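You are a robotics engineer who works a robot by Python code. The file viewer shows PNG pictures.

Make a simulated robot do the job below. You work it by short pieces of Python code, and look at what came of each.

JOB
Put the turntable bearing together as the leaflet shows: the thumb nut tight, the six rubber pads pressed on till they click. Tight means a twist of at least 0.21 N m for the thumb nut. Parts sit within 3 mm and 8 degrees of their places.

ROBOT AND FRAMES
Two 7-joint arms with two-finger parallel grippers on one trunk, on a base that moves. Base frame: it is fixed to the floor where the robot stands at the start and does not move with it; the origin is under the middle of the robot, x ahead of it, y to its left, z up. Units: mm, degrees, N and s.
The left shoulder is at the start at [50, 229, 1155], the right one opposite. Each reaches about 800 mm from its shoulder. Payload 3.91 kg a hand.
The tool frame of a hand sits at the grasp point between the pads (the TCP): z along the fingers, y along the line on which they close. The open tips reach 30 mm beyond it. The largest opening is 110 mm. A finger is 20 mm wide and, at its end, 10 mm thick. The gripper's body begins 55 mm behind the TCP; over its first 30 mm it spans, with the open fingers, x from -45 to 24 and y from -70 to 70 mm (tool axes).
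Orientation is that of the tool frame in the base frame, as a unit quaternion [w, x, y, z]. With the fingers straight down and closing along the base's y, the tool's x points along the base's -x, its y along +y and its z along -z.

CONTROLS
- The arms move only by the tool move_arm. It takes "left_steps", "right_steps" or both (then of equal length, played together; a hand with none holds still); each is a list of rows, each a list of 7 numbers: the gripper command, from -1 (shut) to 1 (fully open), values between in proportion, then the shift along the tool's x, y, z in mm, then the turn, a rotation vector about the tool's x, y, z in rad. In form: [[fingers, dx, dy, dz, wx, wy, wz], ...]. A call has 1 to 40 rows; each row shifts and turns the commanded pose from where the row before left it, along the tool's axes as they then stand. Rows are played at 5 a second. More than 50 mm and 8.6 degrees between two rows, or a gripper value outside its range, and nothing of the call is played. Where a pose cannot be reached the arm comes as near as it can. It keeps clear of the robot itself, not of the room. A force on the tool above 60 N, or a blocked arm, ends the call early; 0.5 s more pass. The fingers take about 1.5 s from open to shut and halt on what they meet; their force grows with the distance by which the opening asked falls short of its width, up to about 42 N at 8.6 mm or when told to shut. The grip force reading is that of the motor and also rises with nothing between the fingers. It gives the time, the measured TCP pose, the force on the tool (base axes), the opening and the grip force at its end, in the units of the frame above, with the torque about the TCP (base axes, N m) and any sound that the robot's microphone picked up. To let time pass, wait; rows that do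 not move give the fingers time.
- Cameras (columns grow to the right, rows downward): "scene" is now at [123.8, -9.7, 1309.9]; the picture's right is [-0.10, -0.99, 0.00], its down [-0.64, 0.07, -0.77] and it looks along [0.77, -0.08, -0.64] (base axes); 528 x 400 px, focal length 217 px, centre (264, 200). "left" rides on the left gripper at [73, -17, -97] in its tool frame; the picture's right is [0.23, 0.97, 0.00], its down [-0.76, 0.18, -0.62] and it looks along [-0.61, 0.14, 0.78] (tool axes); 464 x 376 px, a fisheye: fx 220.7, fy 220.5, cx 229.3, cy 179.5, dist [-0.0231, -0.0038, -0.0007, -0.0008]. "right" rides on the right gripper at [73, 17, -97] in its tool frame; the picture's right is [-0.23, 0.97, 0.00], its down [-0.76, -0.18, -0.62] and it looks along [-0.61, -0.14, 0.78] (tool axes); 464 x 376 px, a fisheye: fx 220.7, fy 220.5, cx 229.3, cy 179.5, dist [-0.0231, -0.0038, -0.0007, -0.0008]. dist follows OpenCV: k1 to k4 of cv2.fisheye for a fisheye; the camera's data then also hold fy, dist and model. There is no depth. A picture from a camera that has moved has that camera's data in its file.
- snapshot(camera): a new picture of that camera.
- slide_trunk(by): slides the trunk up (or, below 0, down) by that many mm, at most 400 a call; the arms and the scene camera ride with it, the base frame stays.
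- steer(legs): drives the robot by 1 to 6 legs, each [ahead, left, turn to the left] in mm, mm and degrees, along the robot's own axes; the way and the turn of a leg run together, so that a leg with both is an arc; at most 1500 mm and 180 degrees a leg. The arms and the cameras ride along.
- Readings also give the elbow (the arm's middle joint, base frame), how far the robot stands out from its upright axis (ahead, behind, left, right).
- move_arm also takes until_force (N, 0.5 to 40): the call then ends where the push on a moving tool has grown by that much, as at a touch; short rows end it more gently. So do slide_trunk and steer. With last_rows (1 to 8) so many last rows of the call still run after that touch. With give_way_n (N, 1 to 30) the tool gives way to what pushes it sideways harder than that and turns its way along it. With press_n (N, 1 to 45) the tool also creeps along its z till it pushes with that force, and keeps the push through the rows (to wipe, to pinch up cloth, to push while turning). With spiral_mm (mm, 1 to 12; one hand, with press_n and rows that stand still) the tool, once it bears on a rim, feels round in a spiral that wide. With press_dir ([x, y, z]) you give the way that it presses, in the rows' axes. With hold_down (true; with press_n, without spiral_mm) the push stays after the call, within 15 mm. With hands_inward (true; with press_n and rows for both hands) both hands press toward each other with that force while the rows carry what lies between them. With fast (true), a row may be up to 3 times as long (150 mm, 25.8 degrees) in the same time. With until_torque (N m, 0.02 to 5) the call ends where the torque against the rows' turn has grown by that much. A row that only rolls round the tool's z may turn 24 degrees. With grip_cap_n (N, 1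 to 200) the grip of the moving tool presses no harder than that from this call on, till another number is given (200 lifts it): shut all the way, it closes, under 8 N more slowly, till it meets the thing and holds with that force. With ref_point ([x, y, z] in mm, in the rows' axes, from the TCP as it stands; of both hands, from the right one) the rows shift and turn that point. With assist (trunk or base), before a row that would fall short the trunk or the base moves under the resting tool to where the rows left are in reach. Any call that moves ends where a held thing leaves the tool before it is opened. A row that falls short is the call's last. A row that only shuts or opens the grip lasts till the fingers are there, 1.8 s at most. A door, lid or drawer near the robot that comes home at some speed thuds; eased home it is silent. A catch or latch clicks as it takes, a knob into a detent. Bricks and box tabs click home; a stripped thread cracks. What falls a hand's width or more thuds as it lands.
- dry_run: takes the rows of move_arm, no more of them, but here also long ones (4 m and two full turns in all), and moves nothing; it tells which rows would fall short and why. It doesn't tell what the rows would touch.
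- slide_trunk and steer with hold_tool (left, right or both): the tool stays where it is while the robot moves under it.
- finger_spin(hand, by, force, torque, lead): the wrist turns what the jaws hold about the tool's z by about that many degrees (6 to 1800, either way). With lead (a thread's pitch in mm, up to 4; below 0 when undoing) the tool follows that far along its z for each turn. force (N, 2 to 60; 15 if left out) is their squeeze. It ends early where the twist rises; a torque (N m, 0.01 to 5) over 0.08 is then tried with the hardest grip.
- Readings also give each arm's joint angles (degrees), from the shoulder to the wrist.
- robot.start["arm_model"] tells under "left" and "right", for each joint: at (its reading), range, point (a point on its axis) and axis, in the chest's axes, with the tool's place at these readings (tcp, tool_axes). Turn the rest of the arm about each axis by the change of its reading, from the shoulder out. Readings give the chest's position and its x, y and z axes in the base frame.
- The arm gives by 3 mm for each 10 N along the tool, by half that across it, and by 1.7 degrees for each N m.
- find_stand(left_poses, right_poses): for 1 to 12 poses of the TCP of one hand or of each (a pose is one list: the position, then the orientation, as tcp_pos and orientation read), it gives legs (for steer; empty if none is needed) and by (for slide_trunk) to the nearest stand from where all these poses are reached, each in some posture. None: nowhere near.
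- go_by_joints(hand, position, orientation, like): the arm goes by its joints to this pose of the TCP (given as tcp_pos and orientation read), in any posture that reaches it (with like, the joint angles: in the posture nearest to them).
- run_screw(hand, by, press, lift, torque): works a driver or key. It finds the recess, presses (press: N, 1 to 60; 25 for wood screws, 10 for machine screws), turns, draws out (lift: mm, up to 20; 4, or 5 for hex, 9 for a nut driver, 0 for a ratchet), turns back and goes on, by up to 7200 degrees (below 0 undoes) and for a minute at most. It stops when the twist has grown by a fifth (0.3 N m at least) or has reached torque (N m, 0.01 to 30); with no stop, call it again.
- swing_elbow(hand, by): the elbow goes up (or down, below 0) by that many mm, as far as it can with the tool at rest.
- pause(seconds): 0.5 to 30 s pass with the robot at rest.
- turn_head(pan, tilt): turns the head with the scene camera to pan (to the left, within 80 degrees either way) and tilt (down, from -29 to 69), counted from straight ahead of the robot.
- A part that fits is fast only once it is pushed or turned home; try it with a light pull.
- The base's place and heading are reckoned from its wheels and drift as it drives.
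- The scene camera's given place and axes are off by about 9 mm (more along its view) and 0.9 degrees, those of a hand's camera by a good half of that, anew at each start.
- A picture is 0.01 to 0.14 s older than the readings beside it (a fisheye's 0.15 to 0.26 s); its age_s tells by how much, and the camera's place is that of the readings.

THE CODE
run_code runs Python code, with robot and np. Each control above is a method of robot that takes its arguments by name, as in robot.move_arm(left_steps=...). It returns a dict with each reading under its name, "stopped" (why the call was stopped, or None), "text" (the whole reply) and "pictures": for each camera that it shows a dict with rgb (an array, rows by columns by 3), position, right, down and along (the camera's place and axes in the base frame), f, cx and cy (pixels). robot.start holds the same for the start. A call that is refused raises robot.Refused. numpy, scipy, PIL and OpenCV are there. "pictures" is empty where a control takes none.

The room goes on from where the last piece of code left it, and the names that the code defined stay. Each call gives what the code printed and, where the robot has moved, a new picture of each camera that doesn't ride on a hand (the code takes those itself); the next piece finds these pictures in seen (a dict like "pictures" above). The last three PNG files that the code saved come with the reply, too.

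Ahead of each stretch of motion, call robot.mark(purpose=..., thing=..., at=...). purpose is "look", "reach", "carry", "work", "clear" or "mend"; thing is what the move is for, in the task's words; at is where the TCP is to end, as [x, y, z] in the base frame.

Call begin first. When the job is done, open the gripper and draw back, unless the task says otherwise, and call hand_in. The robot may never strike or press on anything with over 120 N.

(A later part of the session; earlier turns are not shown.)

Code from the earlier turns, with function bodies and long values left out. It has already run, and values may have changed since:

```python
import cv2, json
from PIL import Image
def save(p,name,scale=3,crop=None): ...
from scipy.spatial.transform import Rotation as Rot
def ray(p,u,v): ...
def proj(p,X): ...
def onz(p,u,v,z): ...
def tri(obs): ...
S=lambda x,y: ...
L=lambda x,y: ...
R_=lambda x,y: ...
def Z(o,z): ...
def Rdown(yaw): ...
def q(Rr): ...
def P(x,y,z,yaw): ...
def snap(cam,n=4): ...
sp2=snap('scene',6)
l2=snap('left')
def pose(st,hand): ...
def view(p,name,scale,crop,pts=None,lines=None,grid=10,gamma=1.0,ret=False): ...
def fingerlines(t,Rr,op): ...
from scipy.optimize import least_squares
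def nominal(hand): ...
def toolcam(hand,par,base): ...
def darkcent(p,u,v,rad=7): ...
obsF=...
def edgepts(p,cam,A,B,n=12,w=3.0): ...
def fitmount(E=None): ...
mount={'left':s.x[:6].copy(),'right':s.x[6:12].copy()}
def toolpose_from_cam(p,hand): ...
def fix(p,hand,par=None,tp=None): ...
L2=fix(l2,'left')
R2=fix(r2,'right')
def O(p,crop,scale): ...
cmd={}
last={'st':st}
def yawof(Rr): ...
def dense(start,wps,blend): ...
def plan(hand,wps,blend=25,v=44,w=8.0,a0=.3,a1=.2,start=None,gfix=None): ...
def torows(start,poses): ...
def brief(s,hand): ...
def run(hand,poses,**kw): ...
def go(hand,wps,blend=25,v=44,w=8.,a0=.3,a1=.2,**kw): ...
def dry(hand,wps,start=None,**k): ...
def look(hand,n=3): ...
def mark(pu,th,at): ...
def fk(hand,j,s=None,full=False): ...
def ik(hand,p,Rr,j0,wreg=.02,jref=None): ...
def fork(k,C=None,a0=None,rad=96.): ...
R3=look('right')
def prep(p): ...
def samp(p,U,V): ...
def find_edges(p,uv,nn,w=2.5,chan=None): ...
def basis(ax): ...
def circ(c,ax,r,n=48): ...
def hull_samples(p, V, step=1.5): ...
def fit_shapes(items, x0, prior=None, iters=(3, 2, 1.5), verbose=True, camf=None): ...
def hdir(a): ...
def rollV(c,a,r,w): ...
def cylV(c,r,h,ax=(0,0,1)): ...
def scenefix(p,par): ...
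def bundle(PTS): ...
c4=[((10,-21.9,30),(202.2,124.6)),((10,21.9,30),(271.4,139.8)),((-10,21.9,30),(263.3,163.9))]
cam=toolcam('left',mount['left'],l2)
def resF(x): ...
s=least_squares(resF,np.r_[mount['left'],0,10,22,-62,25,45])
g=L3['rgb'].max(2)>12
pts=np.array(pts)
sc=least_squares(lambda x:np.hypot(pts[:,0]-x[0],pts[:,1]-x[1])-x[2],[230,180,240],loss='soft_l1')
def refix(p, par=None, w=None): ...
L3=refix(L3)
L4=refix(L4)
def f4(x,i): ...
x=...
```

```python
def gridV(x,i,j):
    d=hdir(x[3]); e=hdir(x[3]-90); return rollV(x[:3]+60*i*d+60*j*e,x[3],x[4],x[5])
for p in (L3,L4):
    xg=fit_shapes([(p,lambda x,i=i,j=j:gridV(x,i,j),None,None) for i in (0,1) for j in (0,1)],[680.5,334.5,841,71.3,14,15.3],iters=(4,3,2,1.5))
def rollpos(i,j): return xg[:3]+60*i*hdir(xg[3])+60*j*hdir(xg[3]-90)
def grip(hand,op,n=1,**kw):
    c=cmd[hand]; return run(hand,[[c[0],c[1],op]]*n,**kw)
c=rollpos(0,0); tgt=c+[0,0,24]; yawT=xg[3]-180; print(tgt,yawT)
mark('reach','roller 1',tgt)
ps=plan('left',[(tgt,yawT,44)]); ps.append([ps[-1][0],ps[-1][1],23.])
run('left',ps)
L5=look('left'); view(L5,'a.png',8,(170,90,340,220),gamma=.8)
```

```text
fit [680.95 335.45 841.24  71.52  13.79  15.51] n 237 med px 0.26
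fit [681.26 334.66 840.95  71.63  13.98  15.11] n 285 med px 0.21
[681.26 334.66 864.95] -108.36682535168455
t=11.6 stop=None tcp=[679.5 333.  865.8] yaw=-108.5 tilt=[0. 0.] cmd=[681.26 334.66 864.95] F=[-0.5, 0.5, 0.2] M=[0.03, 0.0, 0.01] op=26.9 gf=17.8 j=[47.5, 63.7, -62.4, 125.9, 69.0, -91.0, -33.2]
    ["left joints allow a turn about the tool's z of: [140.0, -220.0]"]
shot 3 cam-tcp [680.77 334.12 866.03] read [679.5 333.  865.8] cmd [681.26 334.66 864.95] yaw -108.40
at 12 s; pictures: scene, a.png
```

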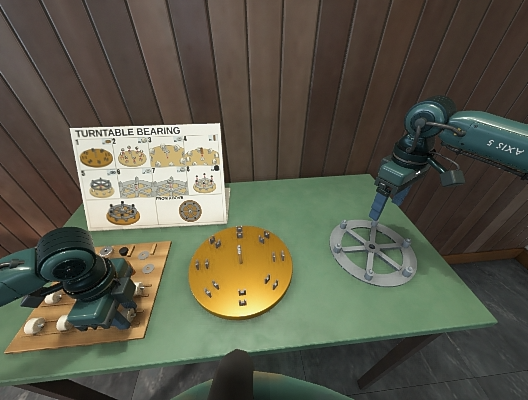

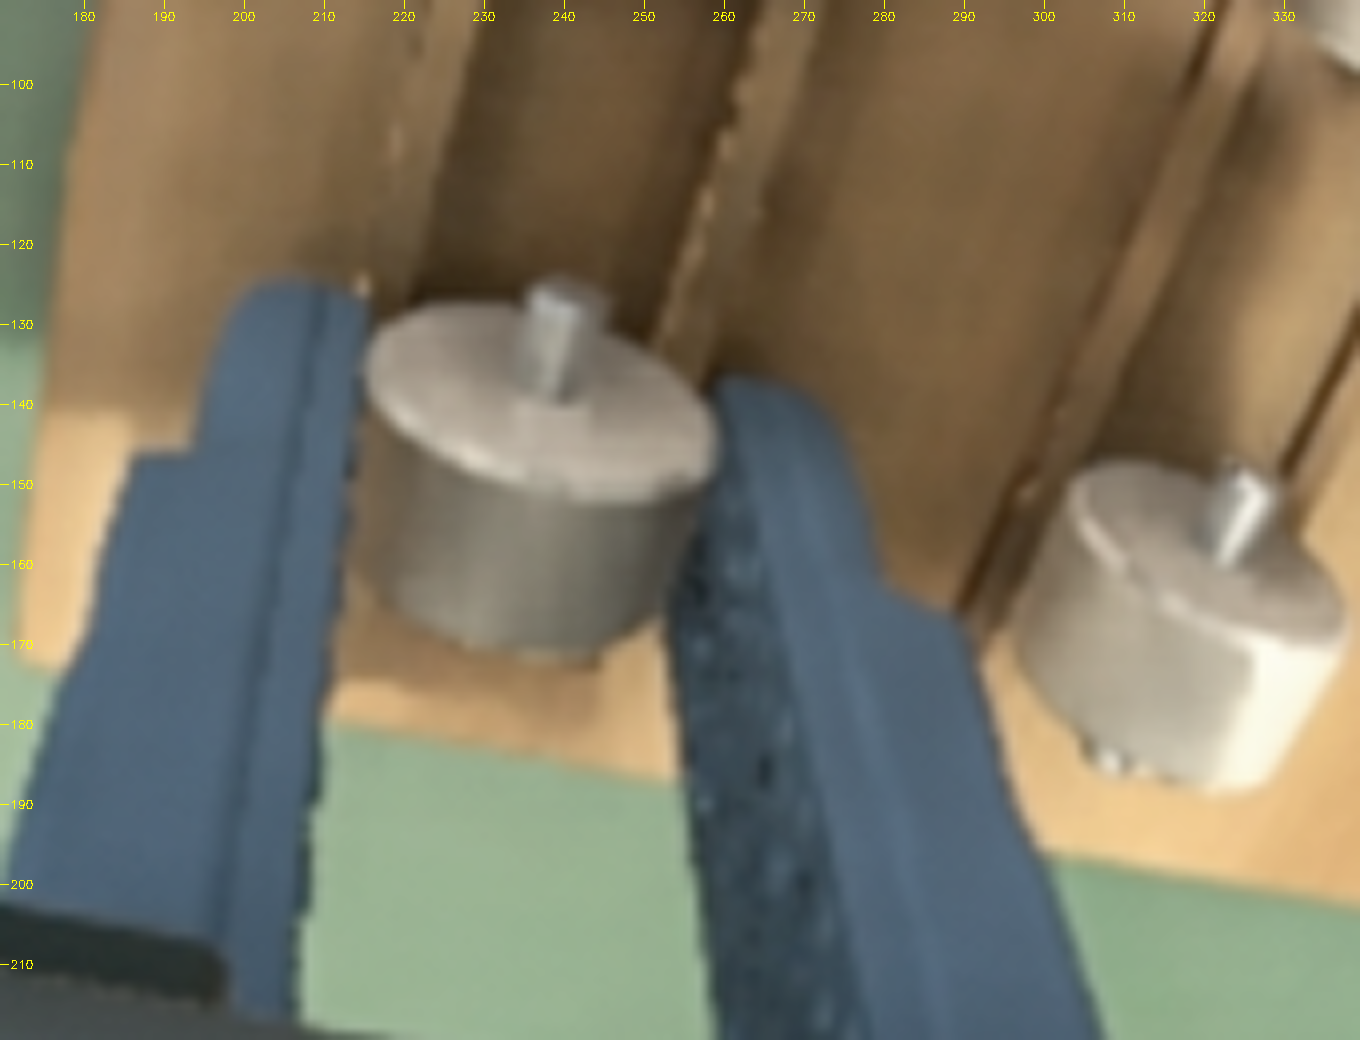

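```python
def toolview(p):
    c=toolcam(p['hand'],mount[p['hand']],p); return c
def rollT(x,r=14,w=15.2):
    d=Rot.from_rotvec(np.radians([0,x[3],x[4]])).apply([1,0,0]); return np.vstack([circ(x[:3]+d*w/2,d,r)[:-1],circ(x[:3]-d*w/2,d,r)[:-1]])
def inhand_roller(p,name=None):
    c=toolview(p)
    x=fit_shapes([(c,lambda x:rollT(x),None,lambda uv,X:np.abs(X[:,1])<12.5)],[0,0,24,0,0],prior=lambda x:[x[1]/.3,(x[2]-24.5)/.3,x[3]/.3,x[4]/.3],iters=(4,3,2,1.5))
    if name:
        V=rollT(x); view(c,name,8,(190,105,290,190),lines=[V[:48],V[48:],circ(x[:3]+[16,0,0],[1,0,0],3)],gamma=.8)
    return x
L5=refix(L5); ih=inhand_roller(L5,'a.png')
C0=np.array([701,73.]); p,a=fork(2)
mark('carry','roller 1',np.r_[p,925])
c=cmd['left'][0]
go('left',[(c+[0,0,60],yawT,23),(np.r_[p,925],a-180,23)],blend=35)
L6=refix(look('left')); view(L6,'b.png',3,(0,0,464,260),grid=20); view(L6,'c.png',8,(160,70,340,220),gamma=.8)
```

```text
fit [-0.48  0.3  26.   -0.08  0.05] n 52 med px 0.18
t=13.6 stop=None tcp=[729.6 163.8 924.7] yaw=-107.4 tilt=[0.25 0.04] cmd=[729.87 164.56 925.  ] F=[-0.1, -0.2, 0.5] M=[0.03, -0.03, 0.01] op=26.9 gf=17.9 j=[70.1, 31.2, -72.0, 102.1, 74.8, -100.7, -22.9]
    ["left joints allow a turn about the tool's z of: [150.0, -200.0]"]
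shot 4 cam-tcp [731.37 166.52 925.72] read [729.6 163.8 924.7] cmd [729.87 164.56 925.  ] yaw -107.34
at 14 s; pictures: scene, a.png, b.png, c.png
```

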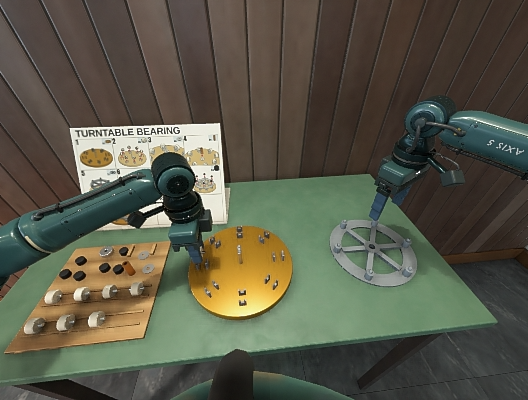

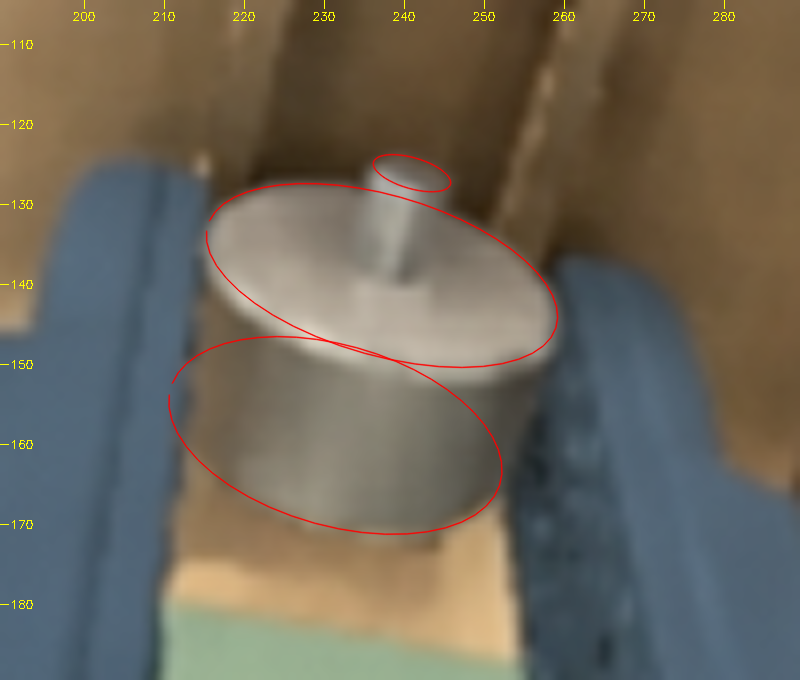

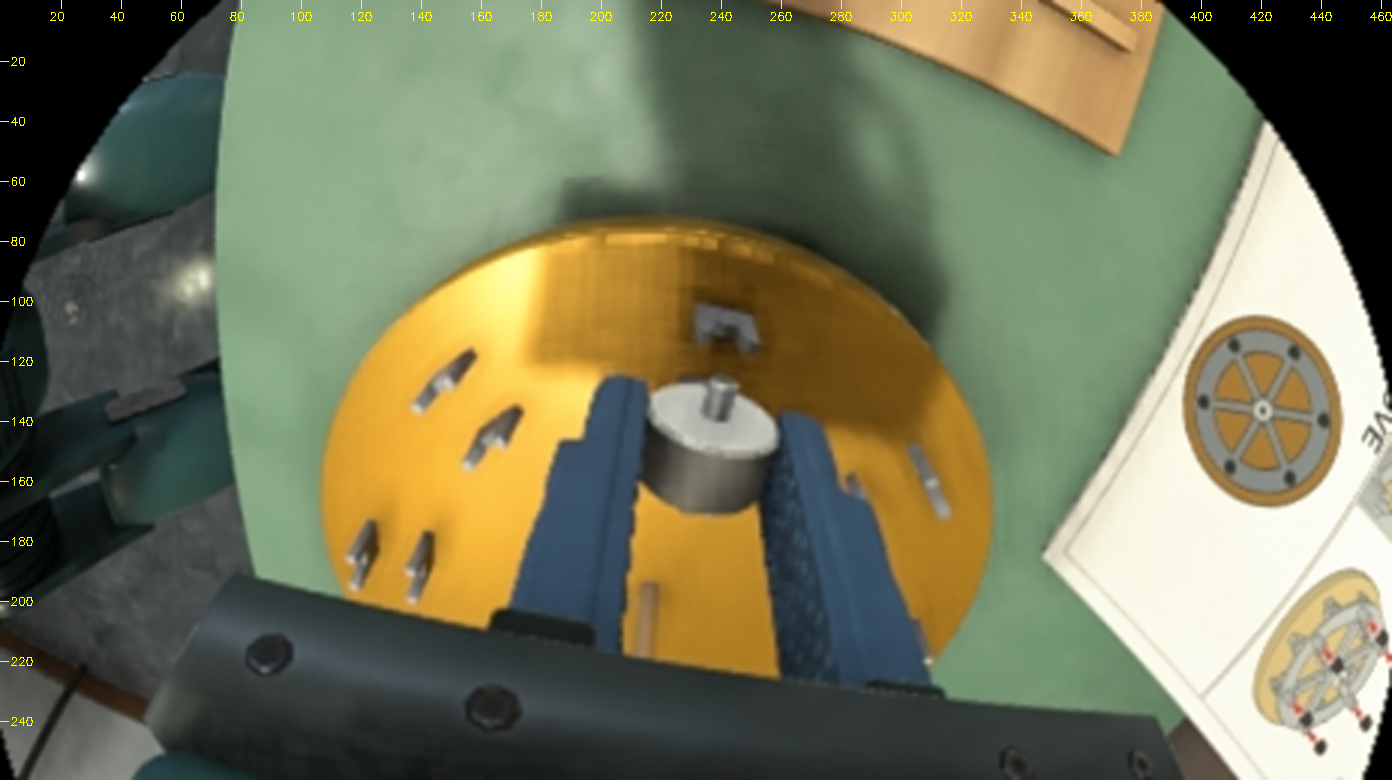

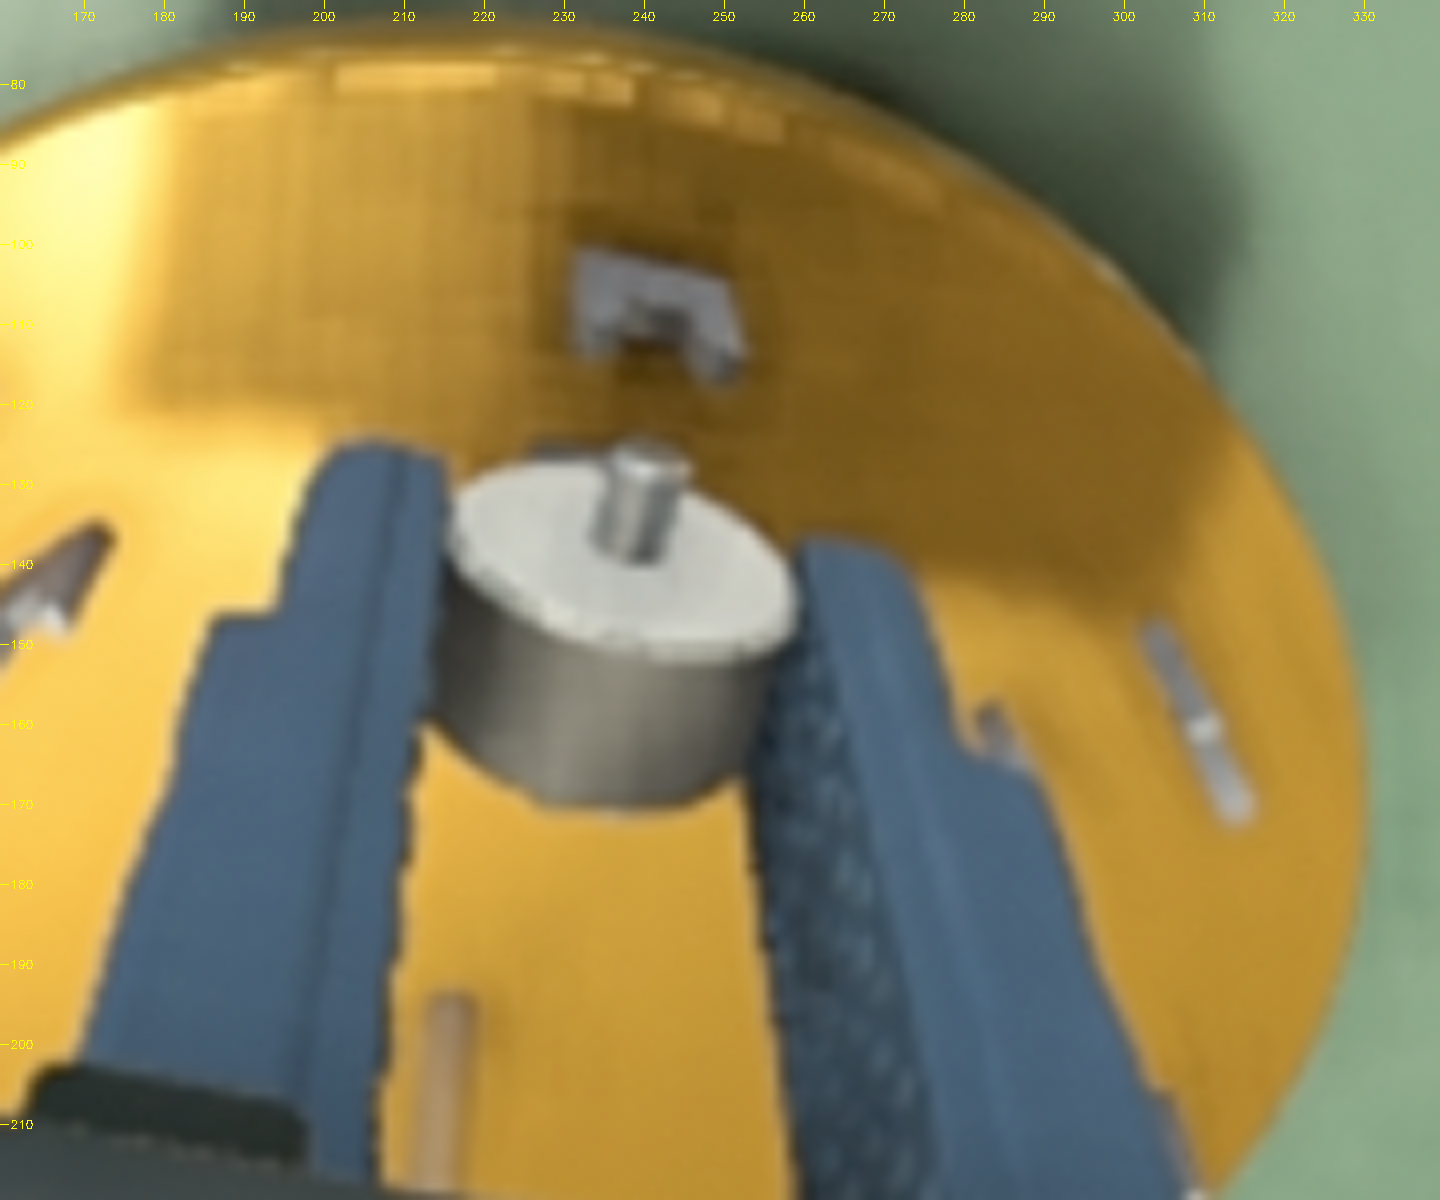

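```python
def refix(p,par=None,wc=.75):
    t1,R1=toolpose_from_cam(p['raw'],p['hand']); t=t1; Rr=R1
    if 'st' in p:
        t2,R2_=pose(p['st'],p['hand']); t=(t1+t2)/2
        t=t+wc*(p['cmd'][0]-t); Rr=Rot.concatenate([R1,R2_,p['cmd'][1]]).mean([(1-wc)/2+1e-6,(1-wc)/2,wc])
    o=fix(p['raw'],p['hand'],par,(t,Rr))
    for k in ('cmd','st','spl'):
        if k in p: o[k]=p[k]
    return o
L3,L4,L5,L6=[refix(p) for p in (L3,L4,L5,L6)]
view(L6,'a.png',14,(105,108,185,205)); 
Image.fromarray(np.hstack([view(L6,'',20,(225,93,260,128),gamma=.7,ret=True),view(L3,'',20,(258,205,293,240),gamma=.7,ret=True)])).save('b.png')
view(R3,'c.png',10,(360,80,464,210))
```

```text
at 14 s; pictures: a.png, b.png, c.png
```

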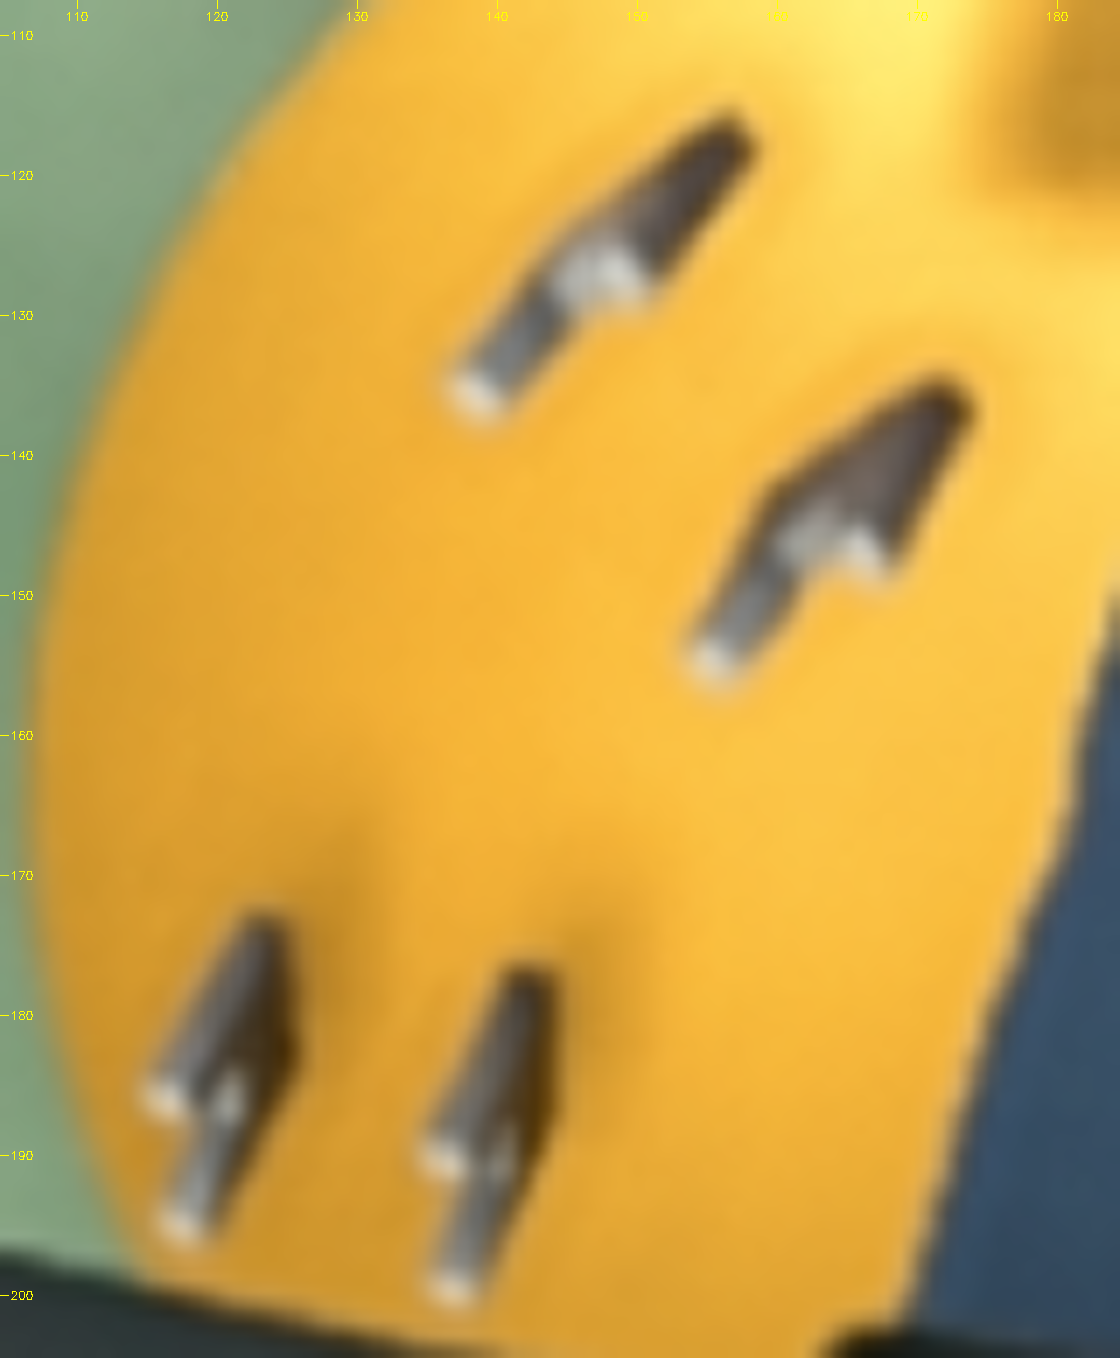

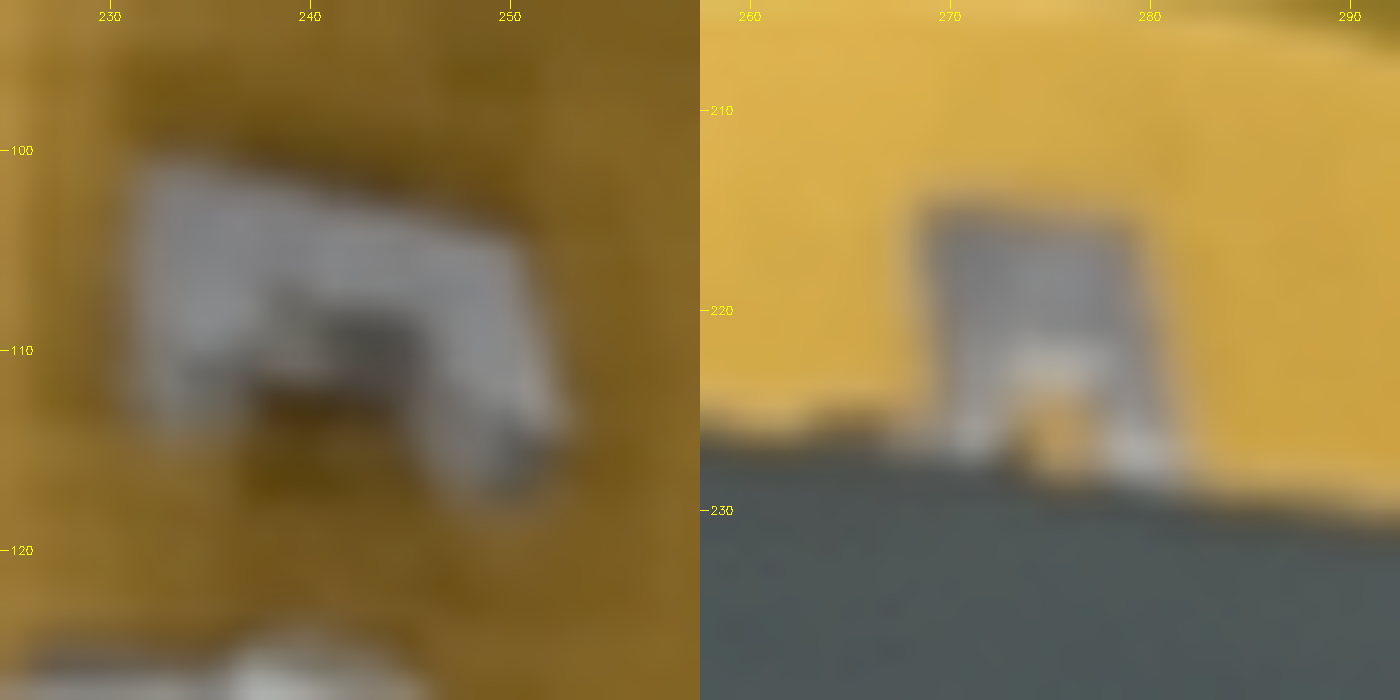

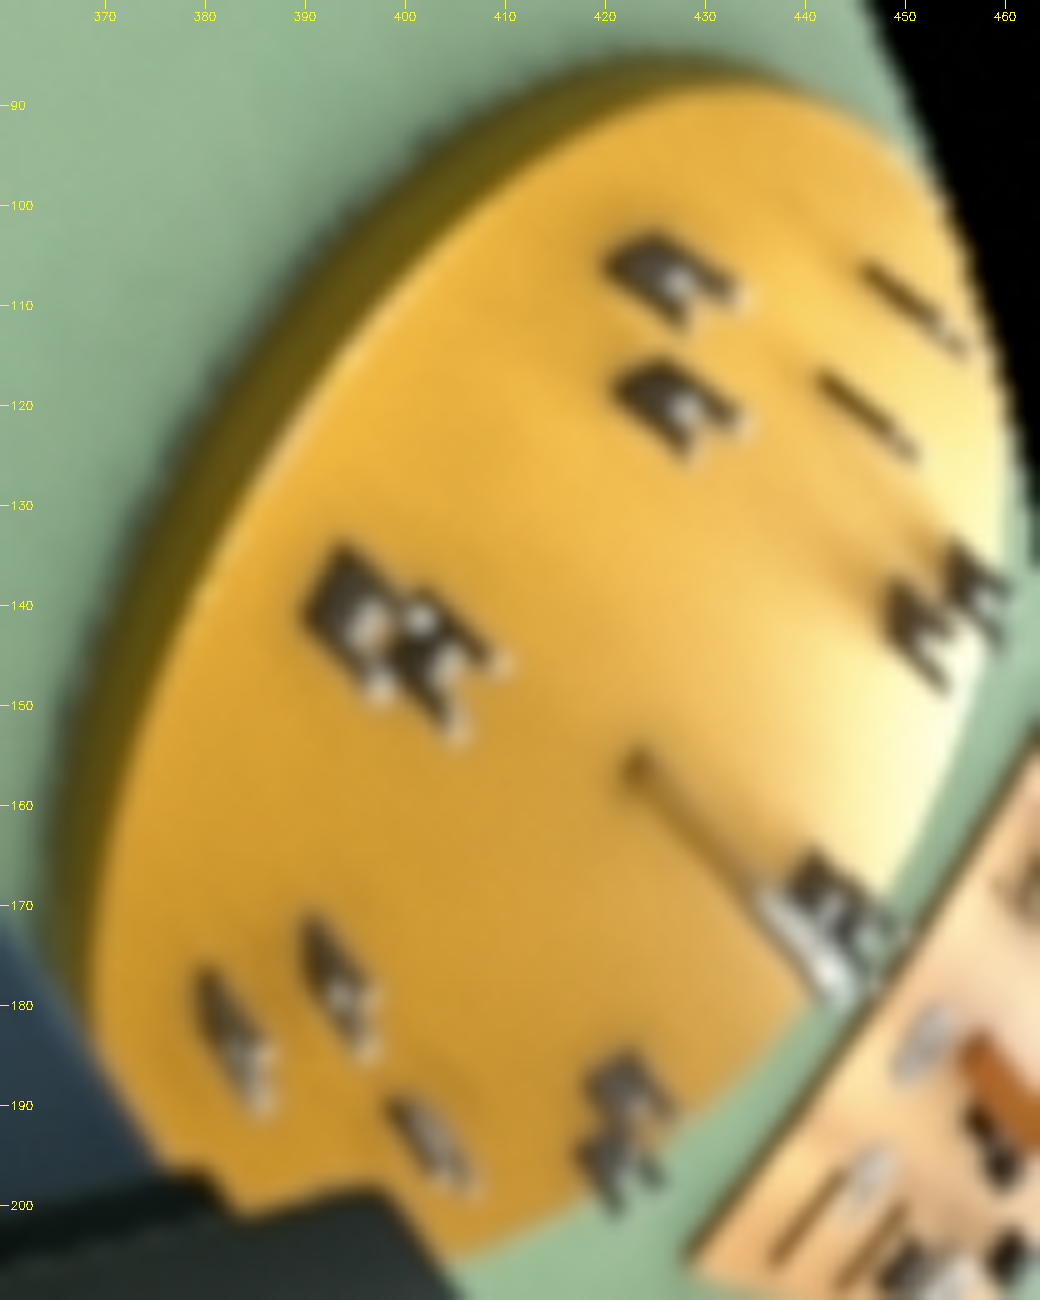

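```python
SH=dict(rm=96.,gap=23.,t=3.5,W=15.,H=22.,s=7.,h=12.,Rb=128.)
def forkboxes(b,sh,k,io):
    a=b[3]+45*k; er=hdir(a); et=hdir(a+90); c=np.array(b[:3])+er*(sh['rm']+io*sh['gap']/2)
    out=[]
    for (t0,t1,z1) in ((-sh['W']/2,sh['W']/2,sh['h']),(-sh['W']/2,-sh['s']/2,sh['H']),(sh['s']/2,sh['W']/2,sh['H'])):
        out.append(np.array([c+er*r_+et*tt+[0,0,z] for r_ in (-sh['t']/2,sh['t']/2) for tt in (t0,t1) for z in (0,z1)]))
    return out
def rendermask(p,solids,roi,ss=8,sig=.9):
    x0,y0,x1,y1=roi; im=np.zeros(((y1-y0)*ss,(x1-x0)*ss),np.uint8)
    for V in solids:
        uv=((proj(p,V)-[x0,y0]+.5)*ss-.5); hl=cv2.convexHull(np.round(uv*16).astype(np.int32))
        cv2.fillConvexPoly(im,hl,255,cv2.LINE_8,4)
    m=cv2.resize(im.astype(np.float32)/255,(x1-x0,y1-y0),interpolation=cv2.INTER_AREA)
    return cv2.GaussianBlur(m,(0,0),sig)
def forkdata(p,b,sh,k,ios=(-1,1),occ=None,pad=5):
    sol=sum([forkboxes(b,sh,k,io) for io in (-1,1)],[]); uv=proj(p,np.vstack(sum([forkboxes(b,sh,k,io) for io in ios],[])))
    x0,y0=np.floor(uv.min(0)-pad).astype(int); x1,y1=np.ceil(uv.max(0)+pad).astype(int)
    Hh,Ww=p['rgb'].shape[:2]; x0,y0,x1,y1=max(x0,0),max(y0,0),min(x1,Ww),min(y1,Hh); roi=(x0,y0,x1,y1)
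    g=p['rgb'][y0:y1,x0:x1].astype(float); c=g[...,0]-g[...,2]
    m=rendermask(p,sol,roi,sig=1.6); yel=(g[...,0]>g[...,1]+3)&(c>25)
    ok=np.ones(c.shape,bool) if occ is None else ~occ[y0:y1,x0:x1]
    w=((m<.03)&yel&ok).astype(np.float32)
    bg=cv2.GaussianBlur(c.astype(np.float32)*w,(0,0),4)/np.maximum(cv2.GaussianBlur(w,(0,0),4),1e-6)
    ok&=(m>.01)&(bg>25)&~((g[...,1]>g[...,0]+8))
    return roi,np.clip(1-c/np.maximum(bg,1),-.2,1),ok
def lsq(res,x,h,it=6,loss=None):
    x=np.array(x,float); h=np.ones(len(x))*h
    for _ in range(it):
        r0=res(x); J=np.stack([(res(x+np.eye(len(x))[i]*h[i])-res(x-np.eye(len(x))[i]*h[i]))/(2*h[i]) for i in range(len(x))],1)
        w=np.ones(len(r0)) if loss is None else 1/(1+(r0/loss)**2)
        dx=-np.linalg.solve(J.T@(J*w[:,None])+1e-6*np.eye(len(x)),J.T@(w*r0)); x+=dx
        if np.abs(dx/h).max()<.1: break
    return x,res(x)
def handocc(p,op,extra=None):
    c=toolview(p); sol=[]
    for sg in (-1,1):
        sol.append(np.array([[x,sg*y,z] for x in (-11,11) for y,z in ((op/2-.5,31),(op/2+11,31),(op/2-.5,5),(op/2+11,5))]))
        sol.append(np.array([[x,sg*y,z] for x in (-11,11) for y in (op/2-.5,op/2+17) for z in (12,-20,-50)]))
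    for y in range(-70,70,10): sol.append(np.array([[x,yy,z] for x in (-45,24) for yy in (y,y+10) for z in (-54,-80)]))
    if extra is not None: sol+=extra
    m=rendermask(c,sol,(0,0,464,376),ss=2,sig=1.); m[265:]=1
    return m>.1
def baselines(b,sh):
    Ls=[circ(b[:3],[0,0,1],sh['Rb'],96),[np.array(b[:3]),np.array(b[:3])+[0,0,66]]]
    for k in range(8):
        for io in (-1,1):
            a=b[3]+45*k; er=hdir(a); et=hdir(a+90); c=np.array(b[:3])+er*(sh['rm']+io*sh['gap']/2); W,s_,H,h=sh['W']/2,sh['s']/2,sh['H'],sh['h']
            for r_ in (-sh['t']/2,sh['t']/2):
                Ls.append([c+er*r_+et*tt+[0,0,z] for tt,z in ((-W,0),(-W,H),(-s_,H),(-s_,h),(s_,h),(s_,H),(W,H),(W,0),(-W,0))])
    return Ls
# start values from hand-picked prong tips
La6=O(L6,(105,108),14)
tips=[(3,1,1,La6(480,392)),(3,1,-1,La6(618,275)),(3,-1,1,La6(712,660)),(3,-1,-1,La6(862,550)),(4,1,-1,La6(165,1098)),(4,1,1,La6(182,1222)),(4,-1,-1,La6(443,1160)),(4,-1,1,La6(453,1288)),(1,1,-1,(L6,313.8,170)),(2,1,-1,(L6,250.3,115.5))]
def rs(x):
    o=[]
    for k,io,sg,(p,u,v) in tips:
        a=x[3]+45*k; o+=list(proj(p,x[:3]+hdir(a)*(96+io*x[4]/2)+hdir(a+90)*sg*x[5]+[0,0,x[6]])-[u,v])
    o+=list(proj(L6,x[:3]+hdir(72)*1.5)-[215.7,194.5]); return np.array(o)
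s=least_squares(rs,[701,73,842,-17.5,23,6,22]); print(s.x,s.fun)
b6=s.x[:4].copy()
view(L6,'a.png',5,(95,60,345,230),lines=baselines(b6,SH))
```

```text
[704.63  70.17 838.92 -17.35  23.2    6.63  21.89] [-0.39 -0.21  0.29  0.03 -0.04 -0.32  0.01  0.35  0.08  0.04  0.16  0.23
  0.07 -0.19  0.02 -0.29  0.21  0.58 -0.46 -0.21  0.27  0.02]
at 14 s; pictures: a.png
```

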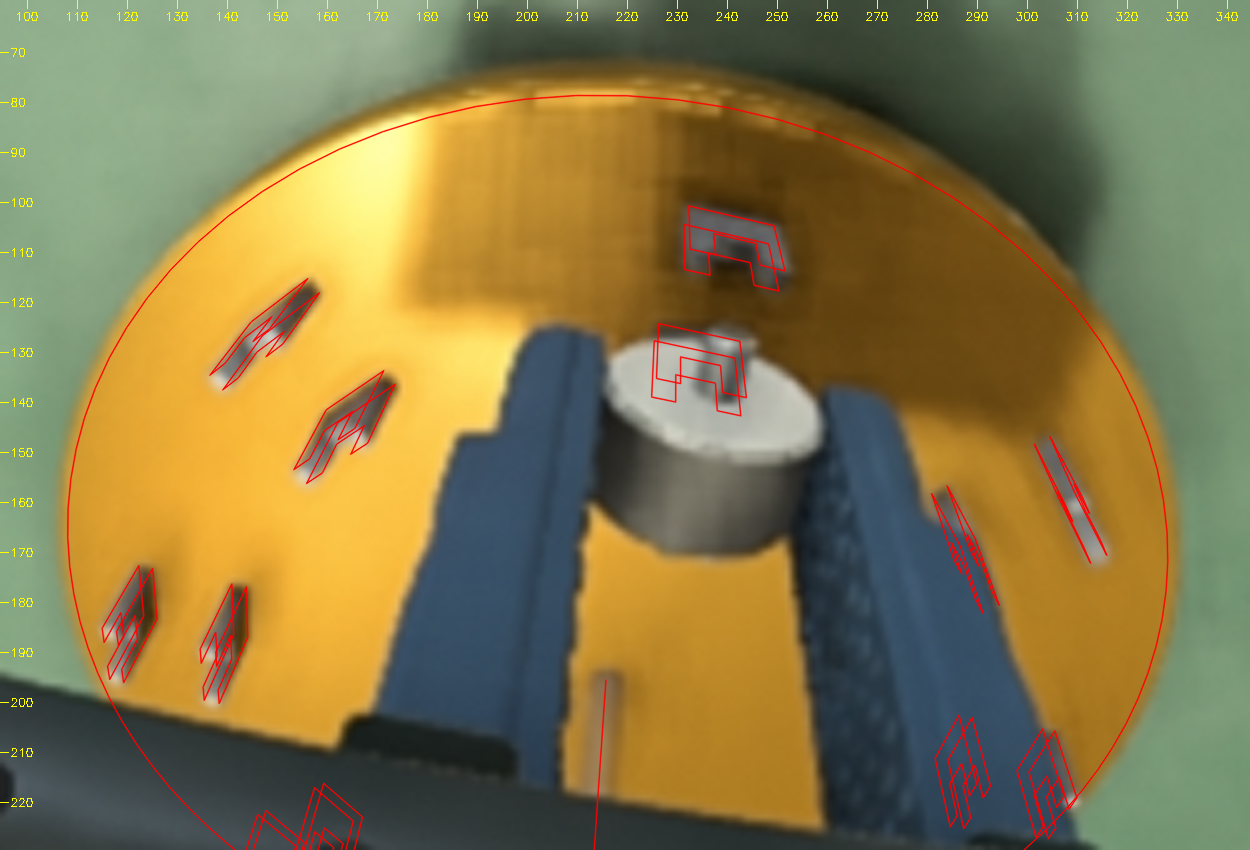

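```python
def rollsolid(x): return [rollT(x,15,17),np.vstack([circ(x[:3]+[17,0,0],[1,0,0],4),circ(x[:3]-[17,0,0],[1,0,0],4)])]
def fitbase(p,b,sh,ks,occ=None,free=(),fixb=(),rim=True,verbose=True,sig=.9,rounds=2):
    b=np.array(b,float); sh=dict(sh); fb=[i for i in range(4) if i not in fixb]
    def unpack(x):
        b2=b.copy(); b2[fb]=x[:len(fb)]; s2=dict(sh); s2.update(zip(free,x[len(fb):])); return b2,s2
    for rd in range(rounds):
        D=[(k,)+forkdata(p,b,sh,k,occ=occ) for k in ks]
        if rim:
            ang=np.arange(0,360,2.); U=np.stack([np.cos(np.radians(ang)),np.sin(np.radians(ang)),0*ang],1); X=b[:3]+U*sh['Rb']-[0,0,1]
            uv=proj(p,X); nn=proj(p,X+U)-uv; tg=proj(p,X+np.cross([0,0,1],U))-uv; tg/=np.linalg.norm(tg,axis=1)[:,None]; nn-=tg*(nn*tg).sum(1)[:,None]; nn/=np.linalg.norm(nn,axis=1)[:,None]
            vis=(((p['position']-X)*U).sum(1)<-10)&(uv[:,0]>6)&(uv[:,1]>6)&(uv[:,0]<p['rgb'].shape[1]-7)&(uv[:,1]<p['rgb'].shape[0]-7)
            if 'hand' in p: vis&=np.hypot(uv[:,0]-229.3,uv[:,1]-179.5)<230
            if occ is not None:
                oc=cv2.dilate(occ.astype(np.uint8),np.ones((7,7))); vis&=oc[np.clip(uv[:,1].round().astype(int),0,375),np.clip(uv[:,0].round().astype(int),0,463)]==0
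            e,ok,mag=find_edges(p,uv[vis],nn[vis],4 if rd==0 else 2,(-.7,0,.7)); Ur=U[vis][ok]; nr=nn[vis][ok]; e=e[ok]
        def res(x):
            b2,s2=unpack(x); o=[]
            for k,roi,m,ok in D:
                o.append((rendermask(p,forkboxes(b2,s2,k,-1)+forkboxes(b2,s2,k,1),roi,sig=sig)-m)[ok])
            if rim: o.append(((proj(p,b2[:3]+Ur*s2['Rb']-[0,0,1])-e)*nr).sum(1)*.4)
            return np.concatenate(o)
        x,r_=lsq(res,np.r_[b[fb],[sh[k] for k in free]],.25,loss=.3); b,sh=unpack(x)
    if verbose: print('base',b,{k:round(float(sh[k]),2) for k in free},'rms %.3f n %d'%(np.sqrt(np.mean(r_**2)),len(r_)))
    return b,sh
SH['Rb']=130.5
occ6=handocc(L6,27,rollsolid(ih))
b6,SH=fitbase(L6,b6,SH,[1,2,3,4],occ6,free=('gap','t','W','H','s','h','Rb'))
view(L6,'a.png',5,(95,60,345,230),lines=baselines(b6,SH))
for nm,p,b0,ks in (('R2',R2,[712,73,833,-17.5],[0,1,2,3,6,7]),('L2',L2,[712,73,833,-17.5],[2,3,4,5,6]),('sp2',sp2,[711,73,830,-17.5],range(8))):
    print(nm); fitbase(p,b0,SH,ks,handocc(p,110) if nm!='sp2' else None,rounds=3)
```

```text
base [704.92  70.19 839.71 -17.31] {'gap': 23.2, 't': 3.72, 'W': 16.03, 'H': 21.38, 's': 8.64, 'h': 14.82, 'Rb': 130.48} rms 0.109 n 2486
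R2
base [710.65  73.48 835.93 -17.33] {} rms 0.118 n 2006
L2
base [714.96  72.71 833.89 -17.49] {} rms 0.146 n 1431
sp2
base [710.87  73.53 830.51 -16.58] {} rms 0.105 n 2328
at 14 s; pictures: a.png
```

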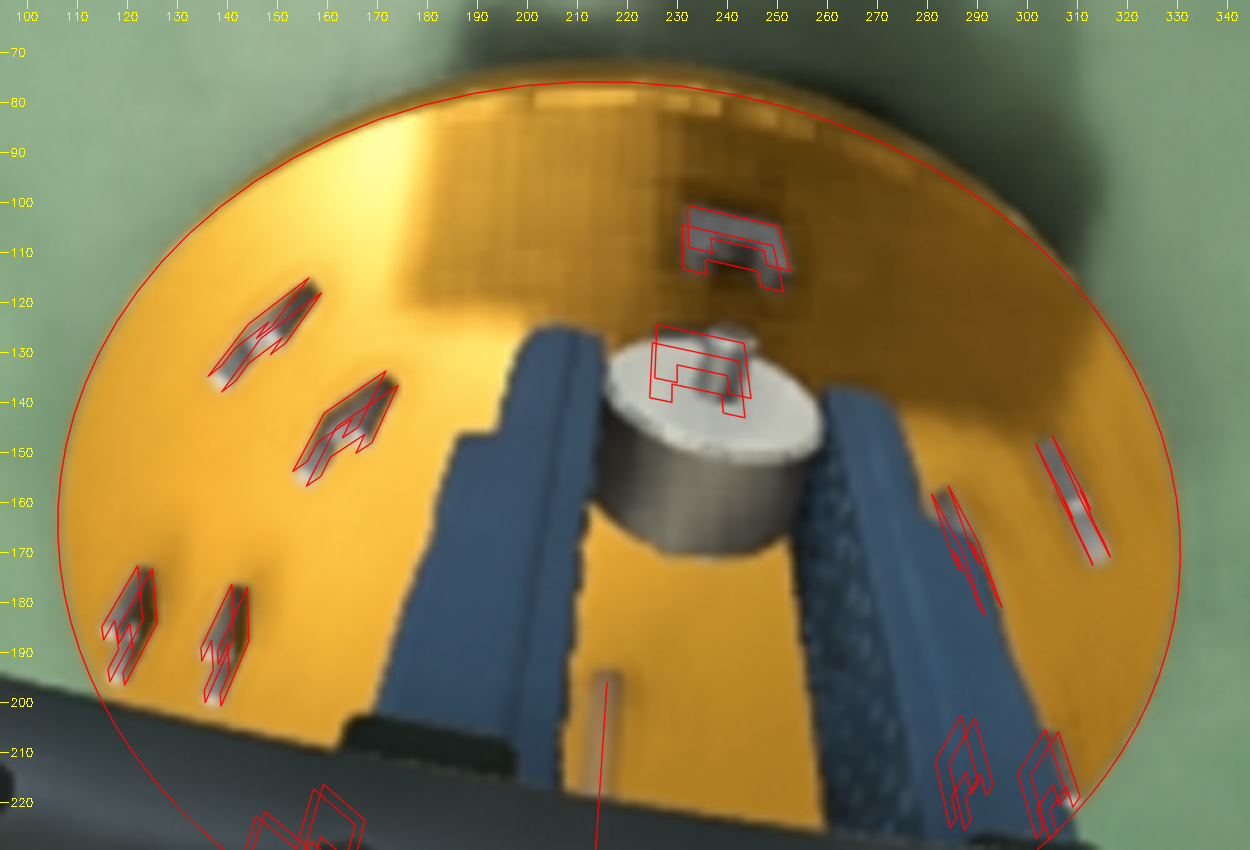

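```python
k_=95/96
SH={k:v*k_ for k,v in SH.items()}
b6,_=fitbase(L6,b6+[0,0,2,0],SH,[1,2,3,4],occ6)
ih=inhand_roller(L6)
def forkc(b,k): return np.array(b[:3])+hdir(b[3]+45*k)*SH['rm']
yaw=b6[3]+90-180
f=forkc(b6,2); tgt=f+[0,0,SH['H']+14+3+25]; print(tgt,yaw)
mark('carry','roller 1',tgt)
go('left',[(tgt,yaw,23)])
L7=refix(look('left'))
b7,_=fitbase(L7,b6,SH,[1,2,3,4],occ6)
print('fork in tool',L7['R'].inv().apply(forkc(b7,2)-L7['t']))
view(L7,'a.png',5,(85,60,355,230),lines=baselines(b7,SH))
```

```text
base [705.2   71.88 841.62 -17.32] {} rms 0.109 n 2489
fit [-0.68  0.54 26.47  0.14 -0.05] n 54 med px 0.16
[733.48 162.57 904.77] -107.31959454549448
t=14.5 stop=None tcp=[730.8 162.4 904.9] yaw=-107.6 tilt=[0.25 0.04] cmd=[733.48 162.57 904.77] F=[-0.2, 0.0, -0.6] M=[0.01, 0.02, -0.02] op=26.9 gf=17.4 j=[68.3, 30.8, -73.1, 100.7, 72.7, -98.6, -23.8]
    ["left joints allow a turn about the tool's z of: [150.0, -200.0]"]
shot 5 cam-tcp [732.87 162.35 905.28] read [730.8 162.4 904.9] cmd [733.48 162.57 904.77] yaw -107.40
base [705.3   74.91 839.77 -17.08] {} rms 0.109 n 2427
fork in tool [ 3.04 -0.8  65.08]
at 14 s; pictures: scene, a.png
```

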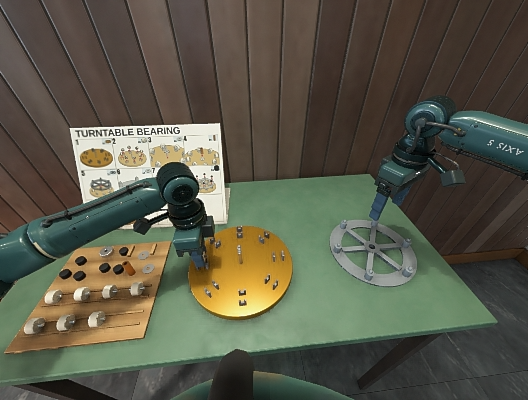

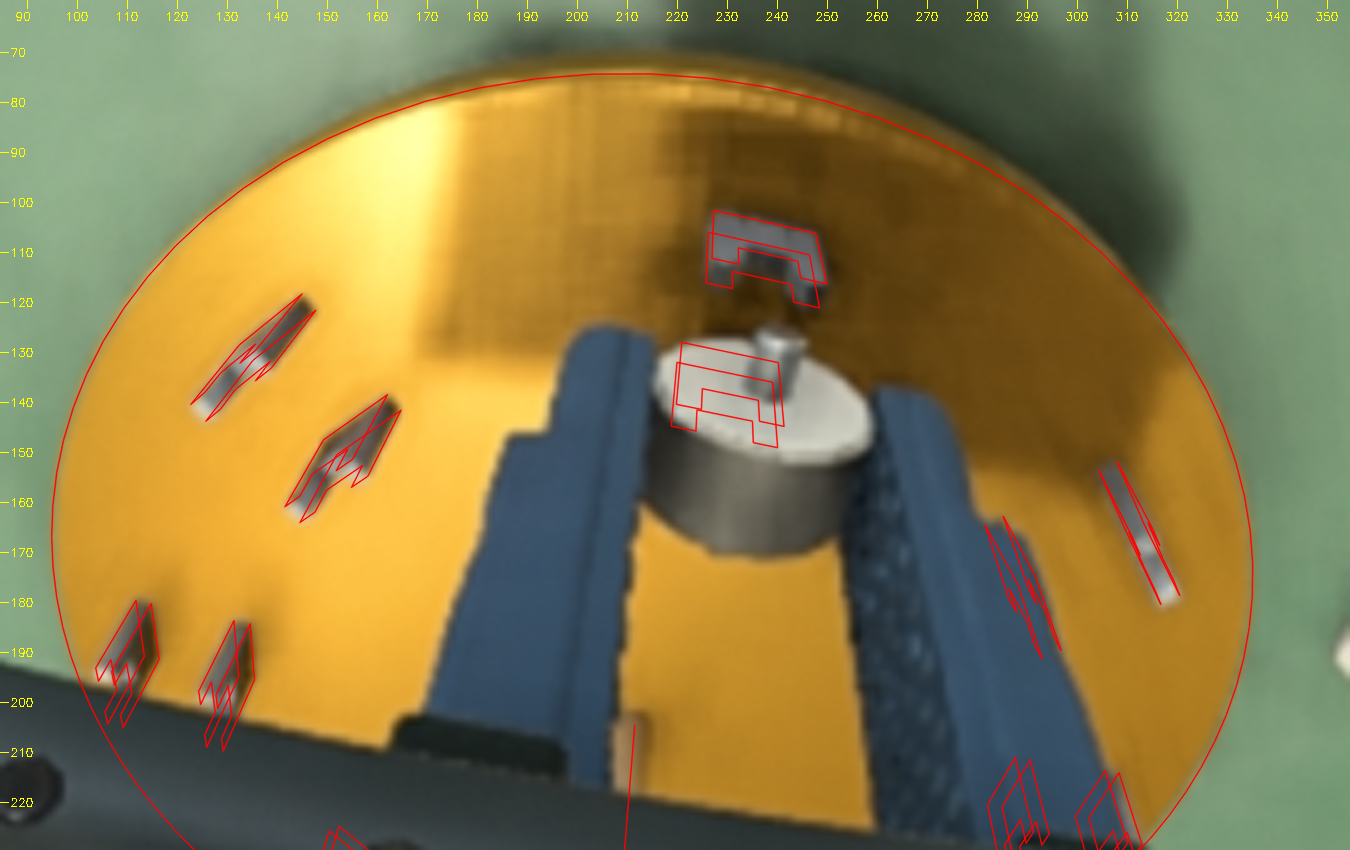

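```python
for i in range(2):
    s=robot.snapshot(camera='left'); p=s['pictures']['left']; print(s['text'],s['taken'],p['age_s'],p['position'],np.abs(p['rgb'].astype(float)-L7['rgb']).mean())
L7b=refix(look('left')); b7b,_=fitbase(L7b,b7,SH,[1,2,3,4],occ6)
s=robot.pause(seconds=.5); last['st']=s; brief(s,'left')
L7c=refix(look('left')); b7c,_=fitbase(L7c,b7,SH,[1,2,3,4],occ6)
for p in (L7,L7b,L7c): print(p['age_s'],fk('left',p['st']['left_joint angles'],p['st'])[0],p['st']['chest position'],p['st']['robot x, y, heading'])
```

```text
taken  0.237 [ 738.5  236.8 1002.5] 3.1546737435803376
taken  0.237 [ 738.5  236.8 1002.5] 3.6545552855221324
shot 6 cam-tcp [732.87 162.35 905.28] read [730.8 162.4 904.9] cmd [733.48 162.57 904.77] yaw -107.40
base [705.32  74.93 839.76 -17.06] {} rms 0.108 n 2435
t=15.0 stop=None tcp=[730.7 162.3 905. ] yaw=-107.4 tilt=[0.25 0.04] cmd=[733.48 162.57 904.77] F=[0.0, -0.7, -0.1] M=[0.03, -0.01, -0.02] op=26.9 gf=18.0 j=[68.3, 30.8, -73.1, 100.7, 72.7, -98.6, -23.8]
shot 7 cam-tcp [732.86 162.26 905.27] read [730.7 162.3 905. ] cmd [733.48 162.57 904.77] yaw -107.38
base [705.24  74.79 841.37 -17.08] {} rms 0.108 n 2427
0.237 [731.95 162.79 905.52] [273.0, 196.1, 1154.2] [275.4, 196.5, -17.6]
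0.237 [731.95 162.79 905.52] [273.0, 196.1, 1154.2] [275.4, 196.5, -17.6]
0.249 [731.95 162.79 905.52] [273.0, 196.1, 1154.2] [275.4, 196.5, -17.6]
at 15 s; pictures: scene
```

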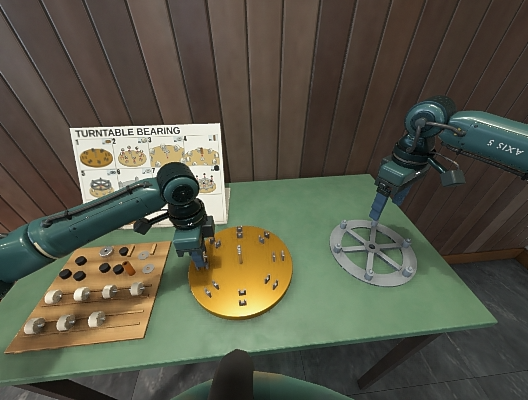

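```python
c5=toolview(L5)
def gT(x,i,j): return rollT(np.array([x[0]+60*i*np.cos(np.radians(x[3]))-60*j*np.sin(np.radians(x[3])),x[1]+60*j*np.cos(np.radians(x[3]))+60*i*np.sin(np.radians(x[3])),x[2],0,x[3]]),x[4],x[5])
x=fit_shapes([(c5,lambda x,i=i,j=j:gT(x,i,j),None,(lambda uv,X:np.abs(X[:,1])<12.5) if i==j==0 else None) for i in (0,1) for j in (0,1)],[0,0,24,0,14,15.2],iters=(4,3,2,1.5))
xg=fit_shapes([(L5,lambda x,i=i,j=j:gridV(x,i,j),None,None) for i,j in ((0,1),(1,0),(1,1))],xg,iters=(4,3,2,1.5))
view(c5,'a.png',5,(190,20,400,200),lines=sum([[gT(x,i,j)[:48],gT(x,i,j)[48:]] for i in (0,1) for j in (0,1)],[]))
print('fork in tool',L7c['R'].inv().apply(forkc(b7c,2)-L7c['t']))
```

```text
fit [ 0.75 -0.49 23.7   0.07 13.96 15.41] n 324 med px 0.29
fit [680.82 335.16 841.34  71.57  13.99  15.61] n 282 med px 0.25
fork in tool [ 2.93 -0.8  63.5 ]
at 15 s; pictures: a.png
```

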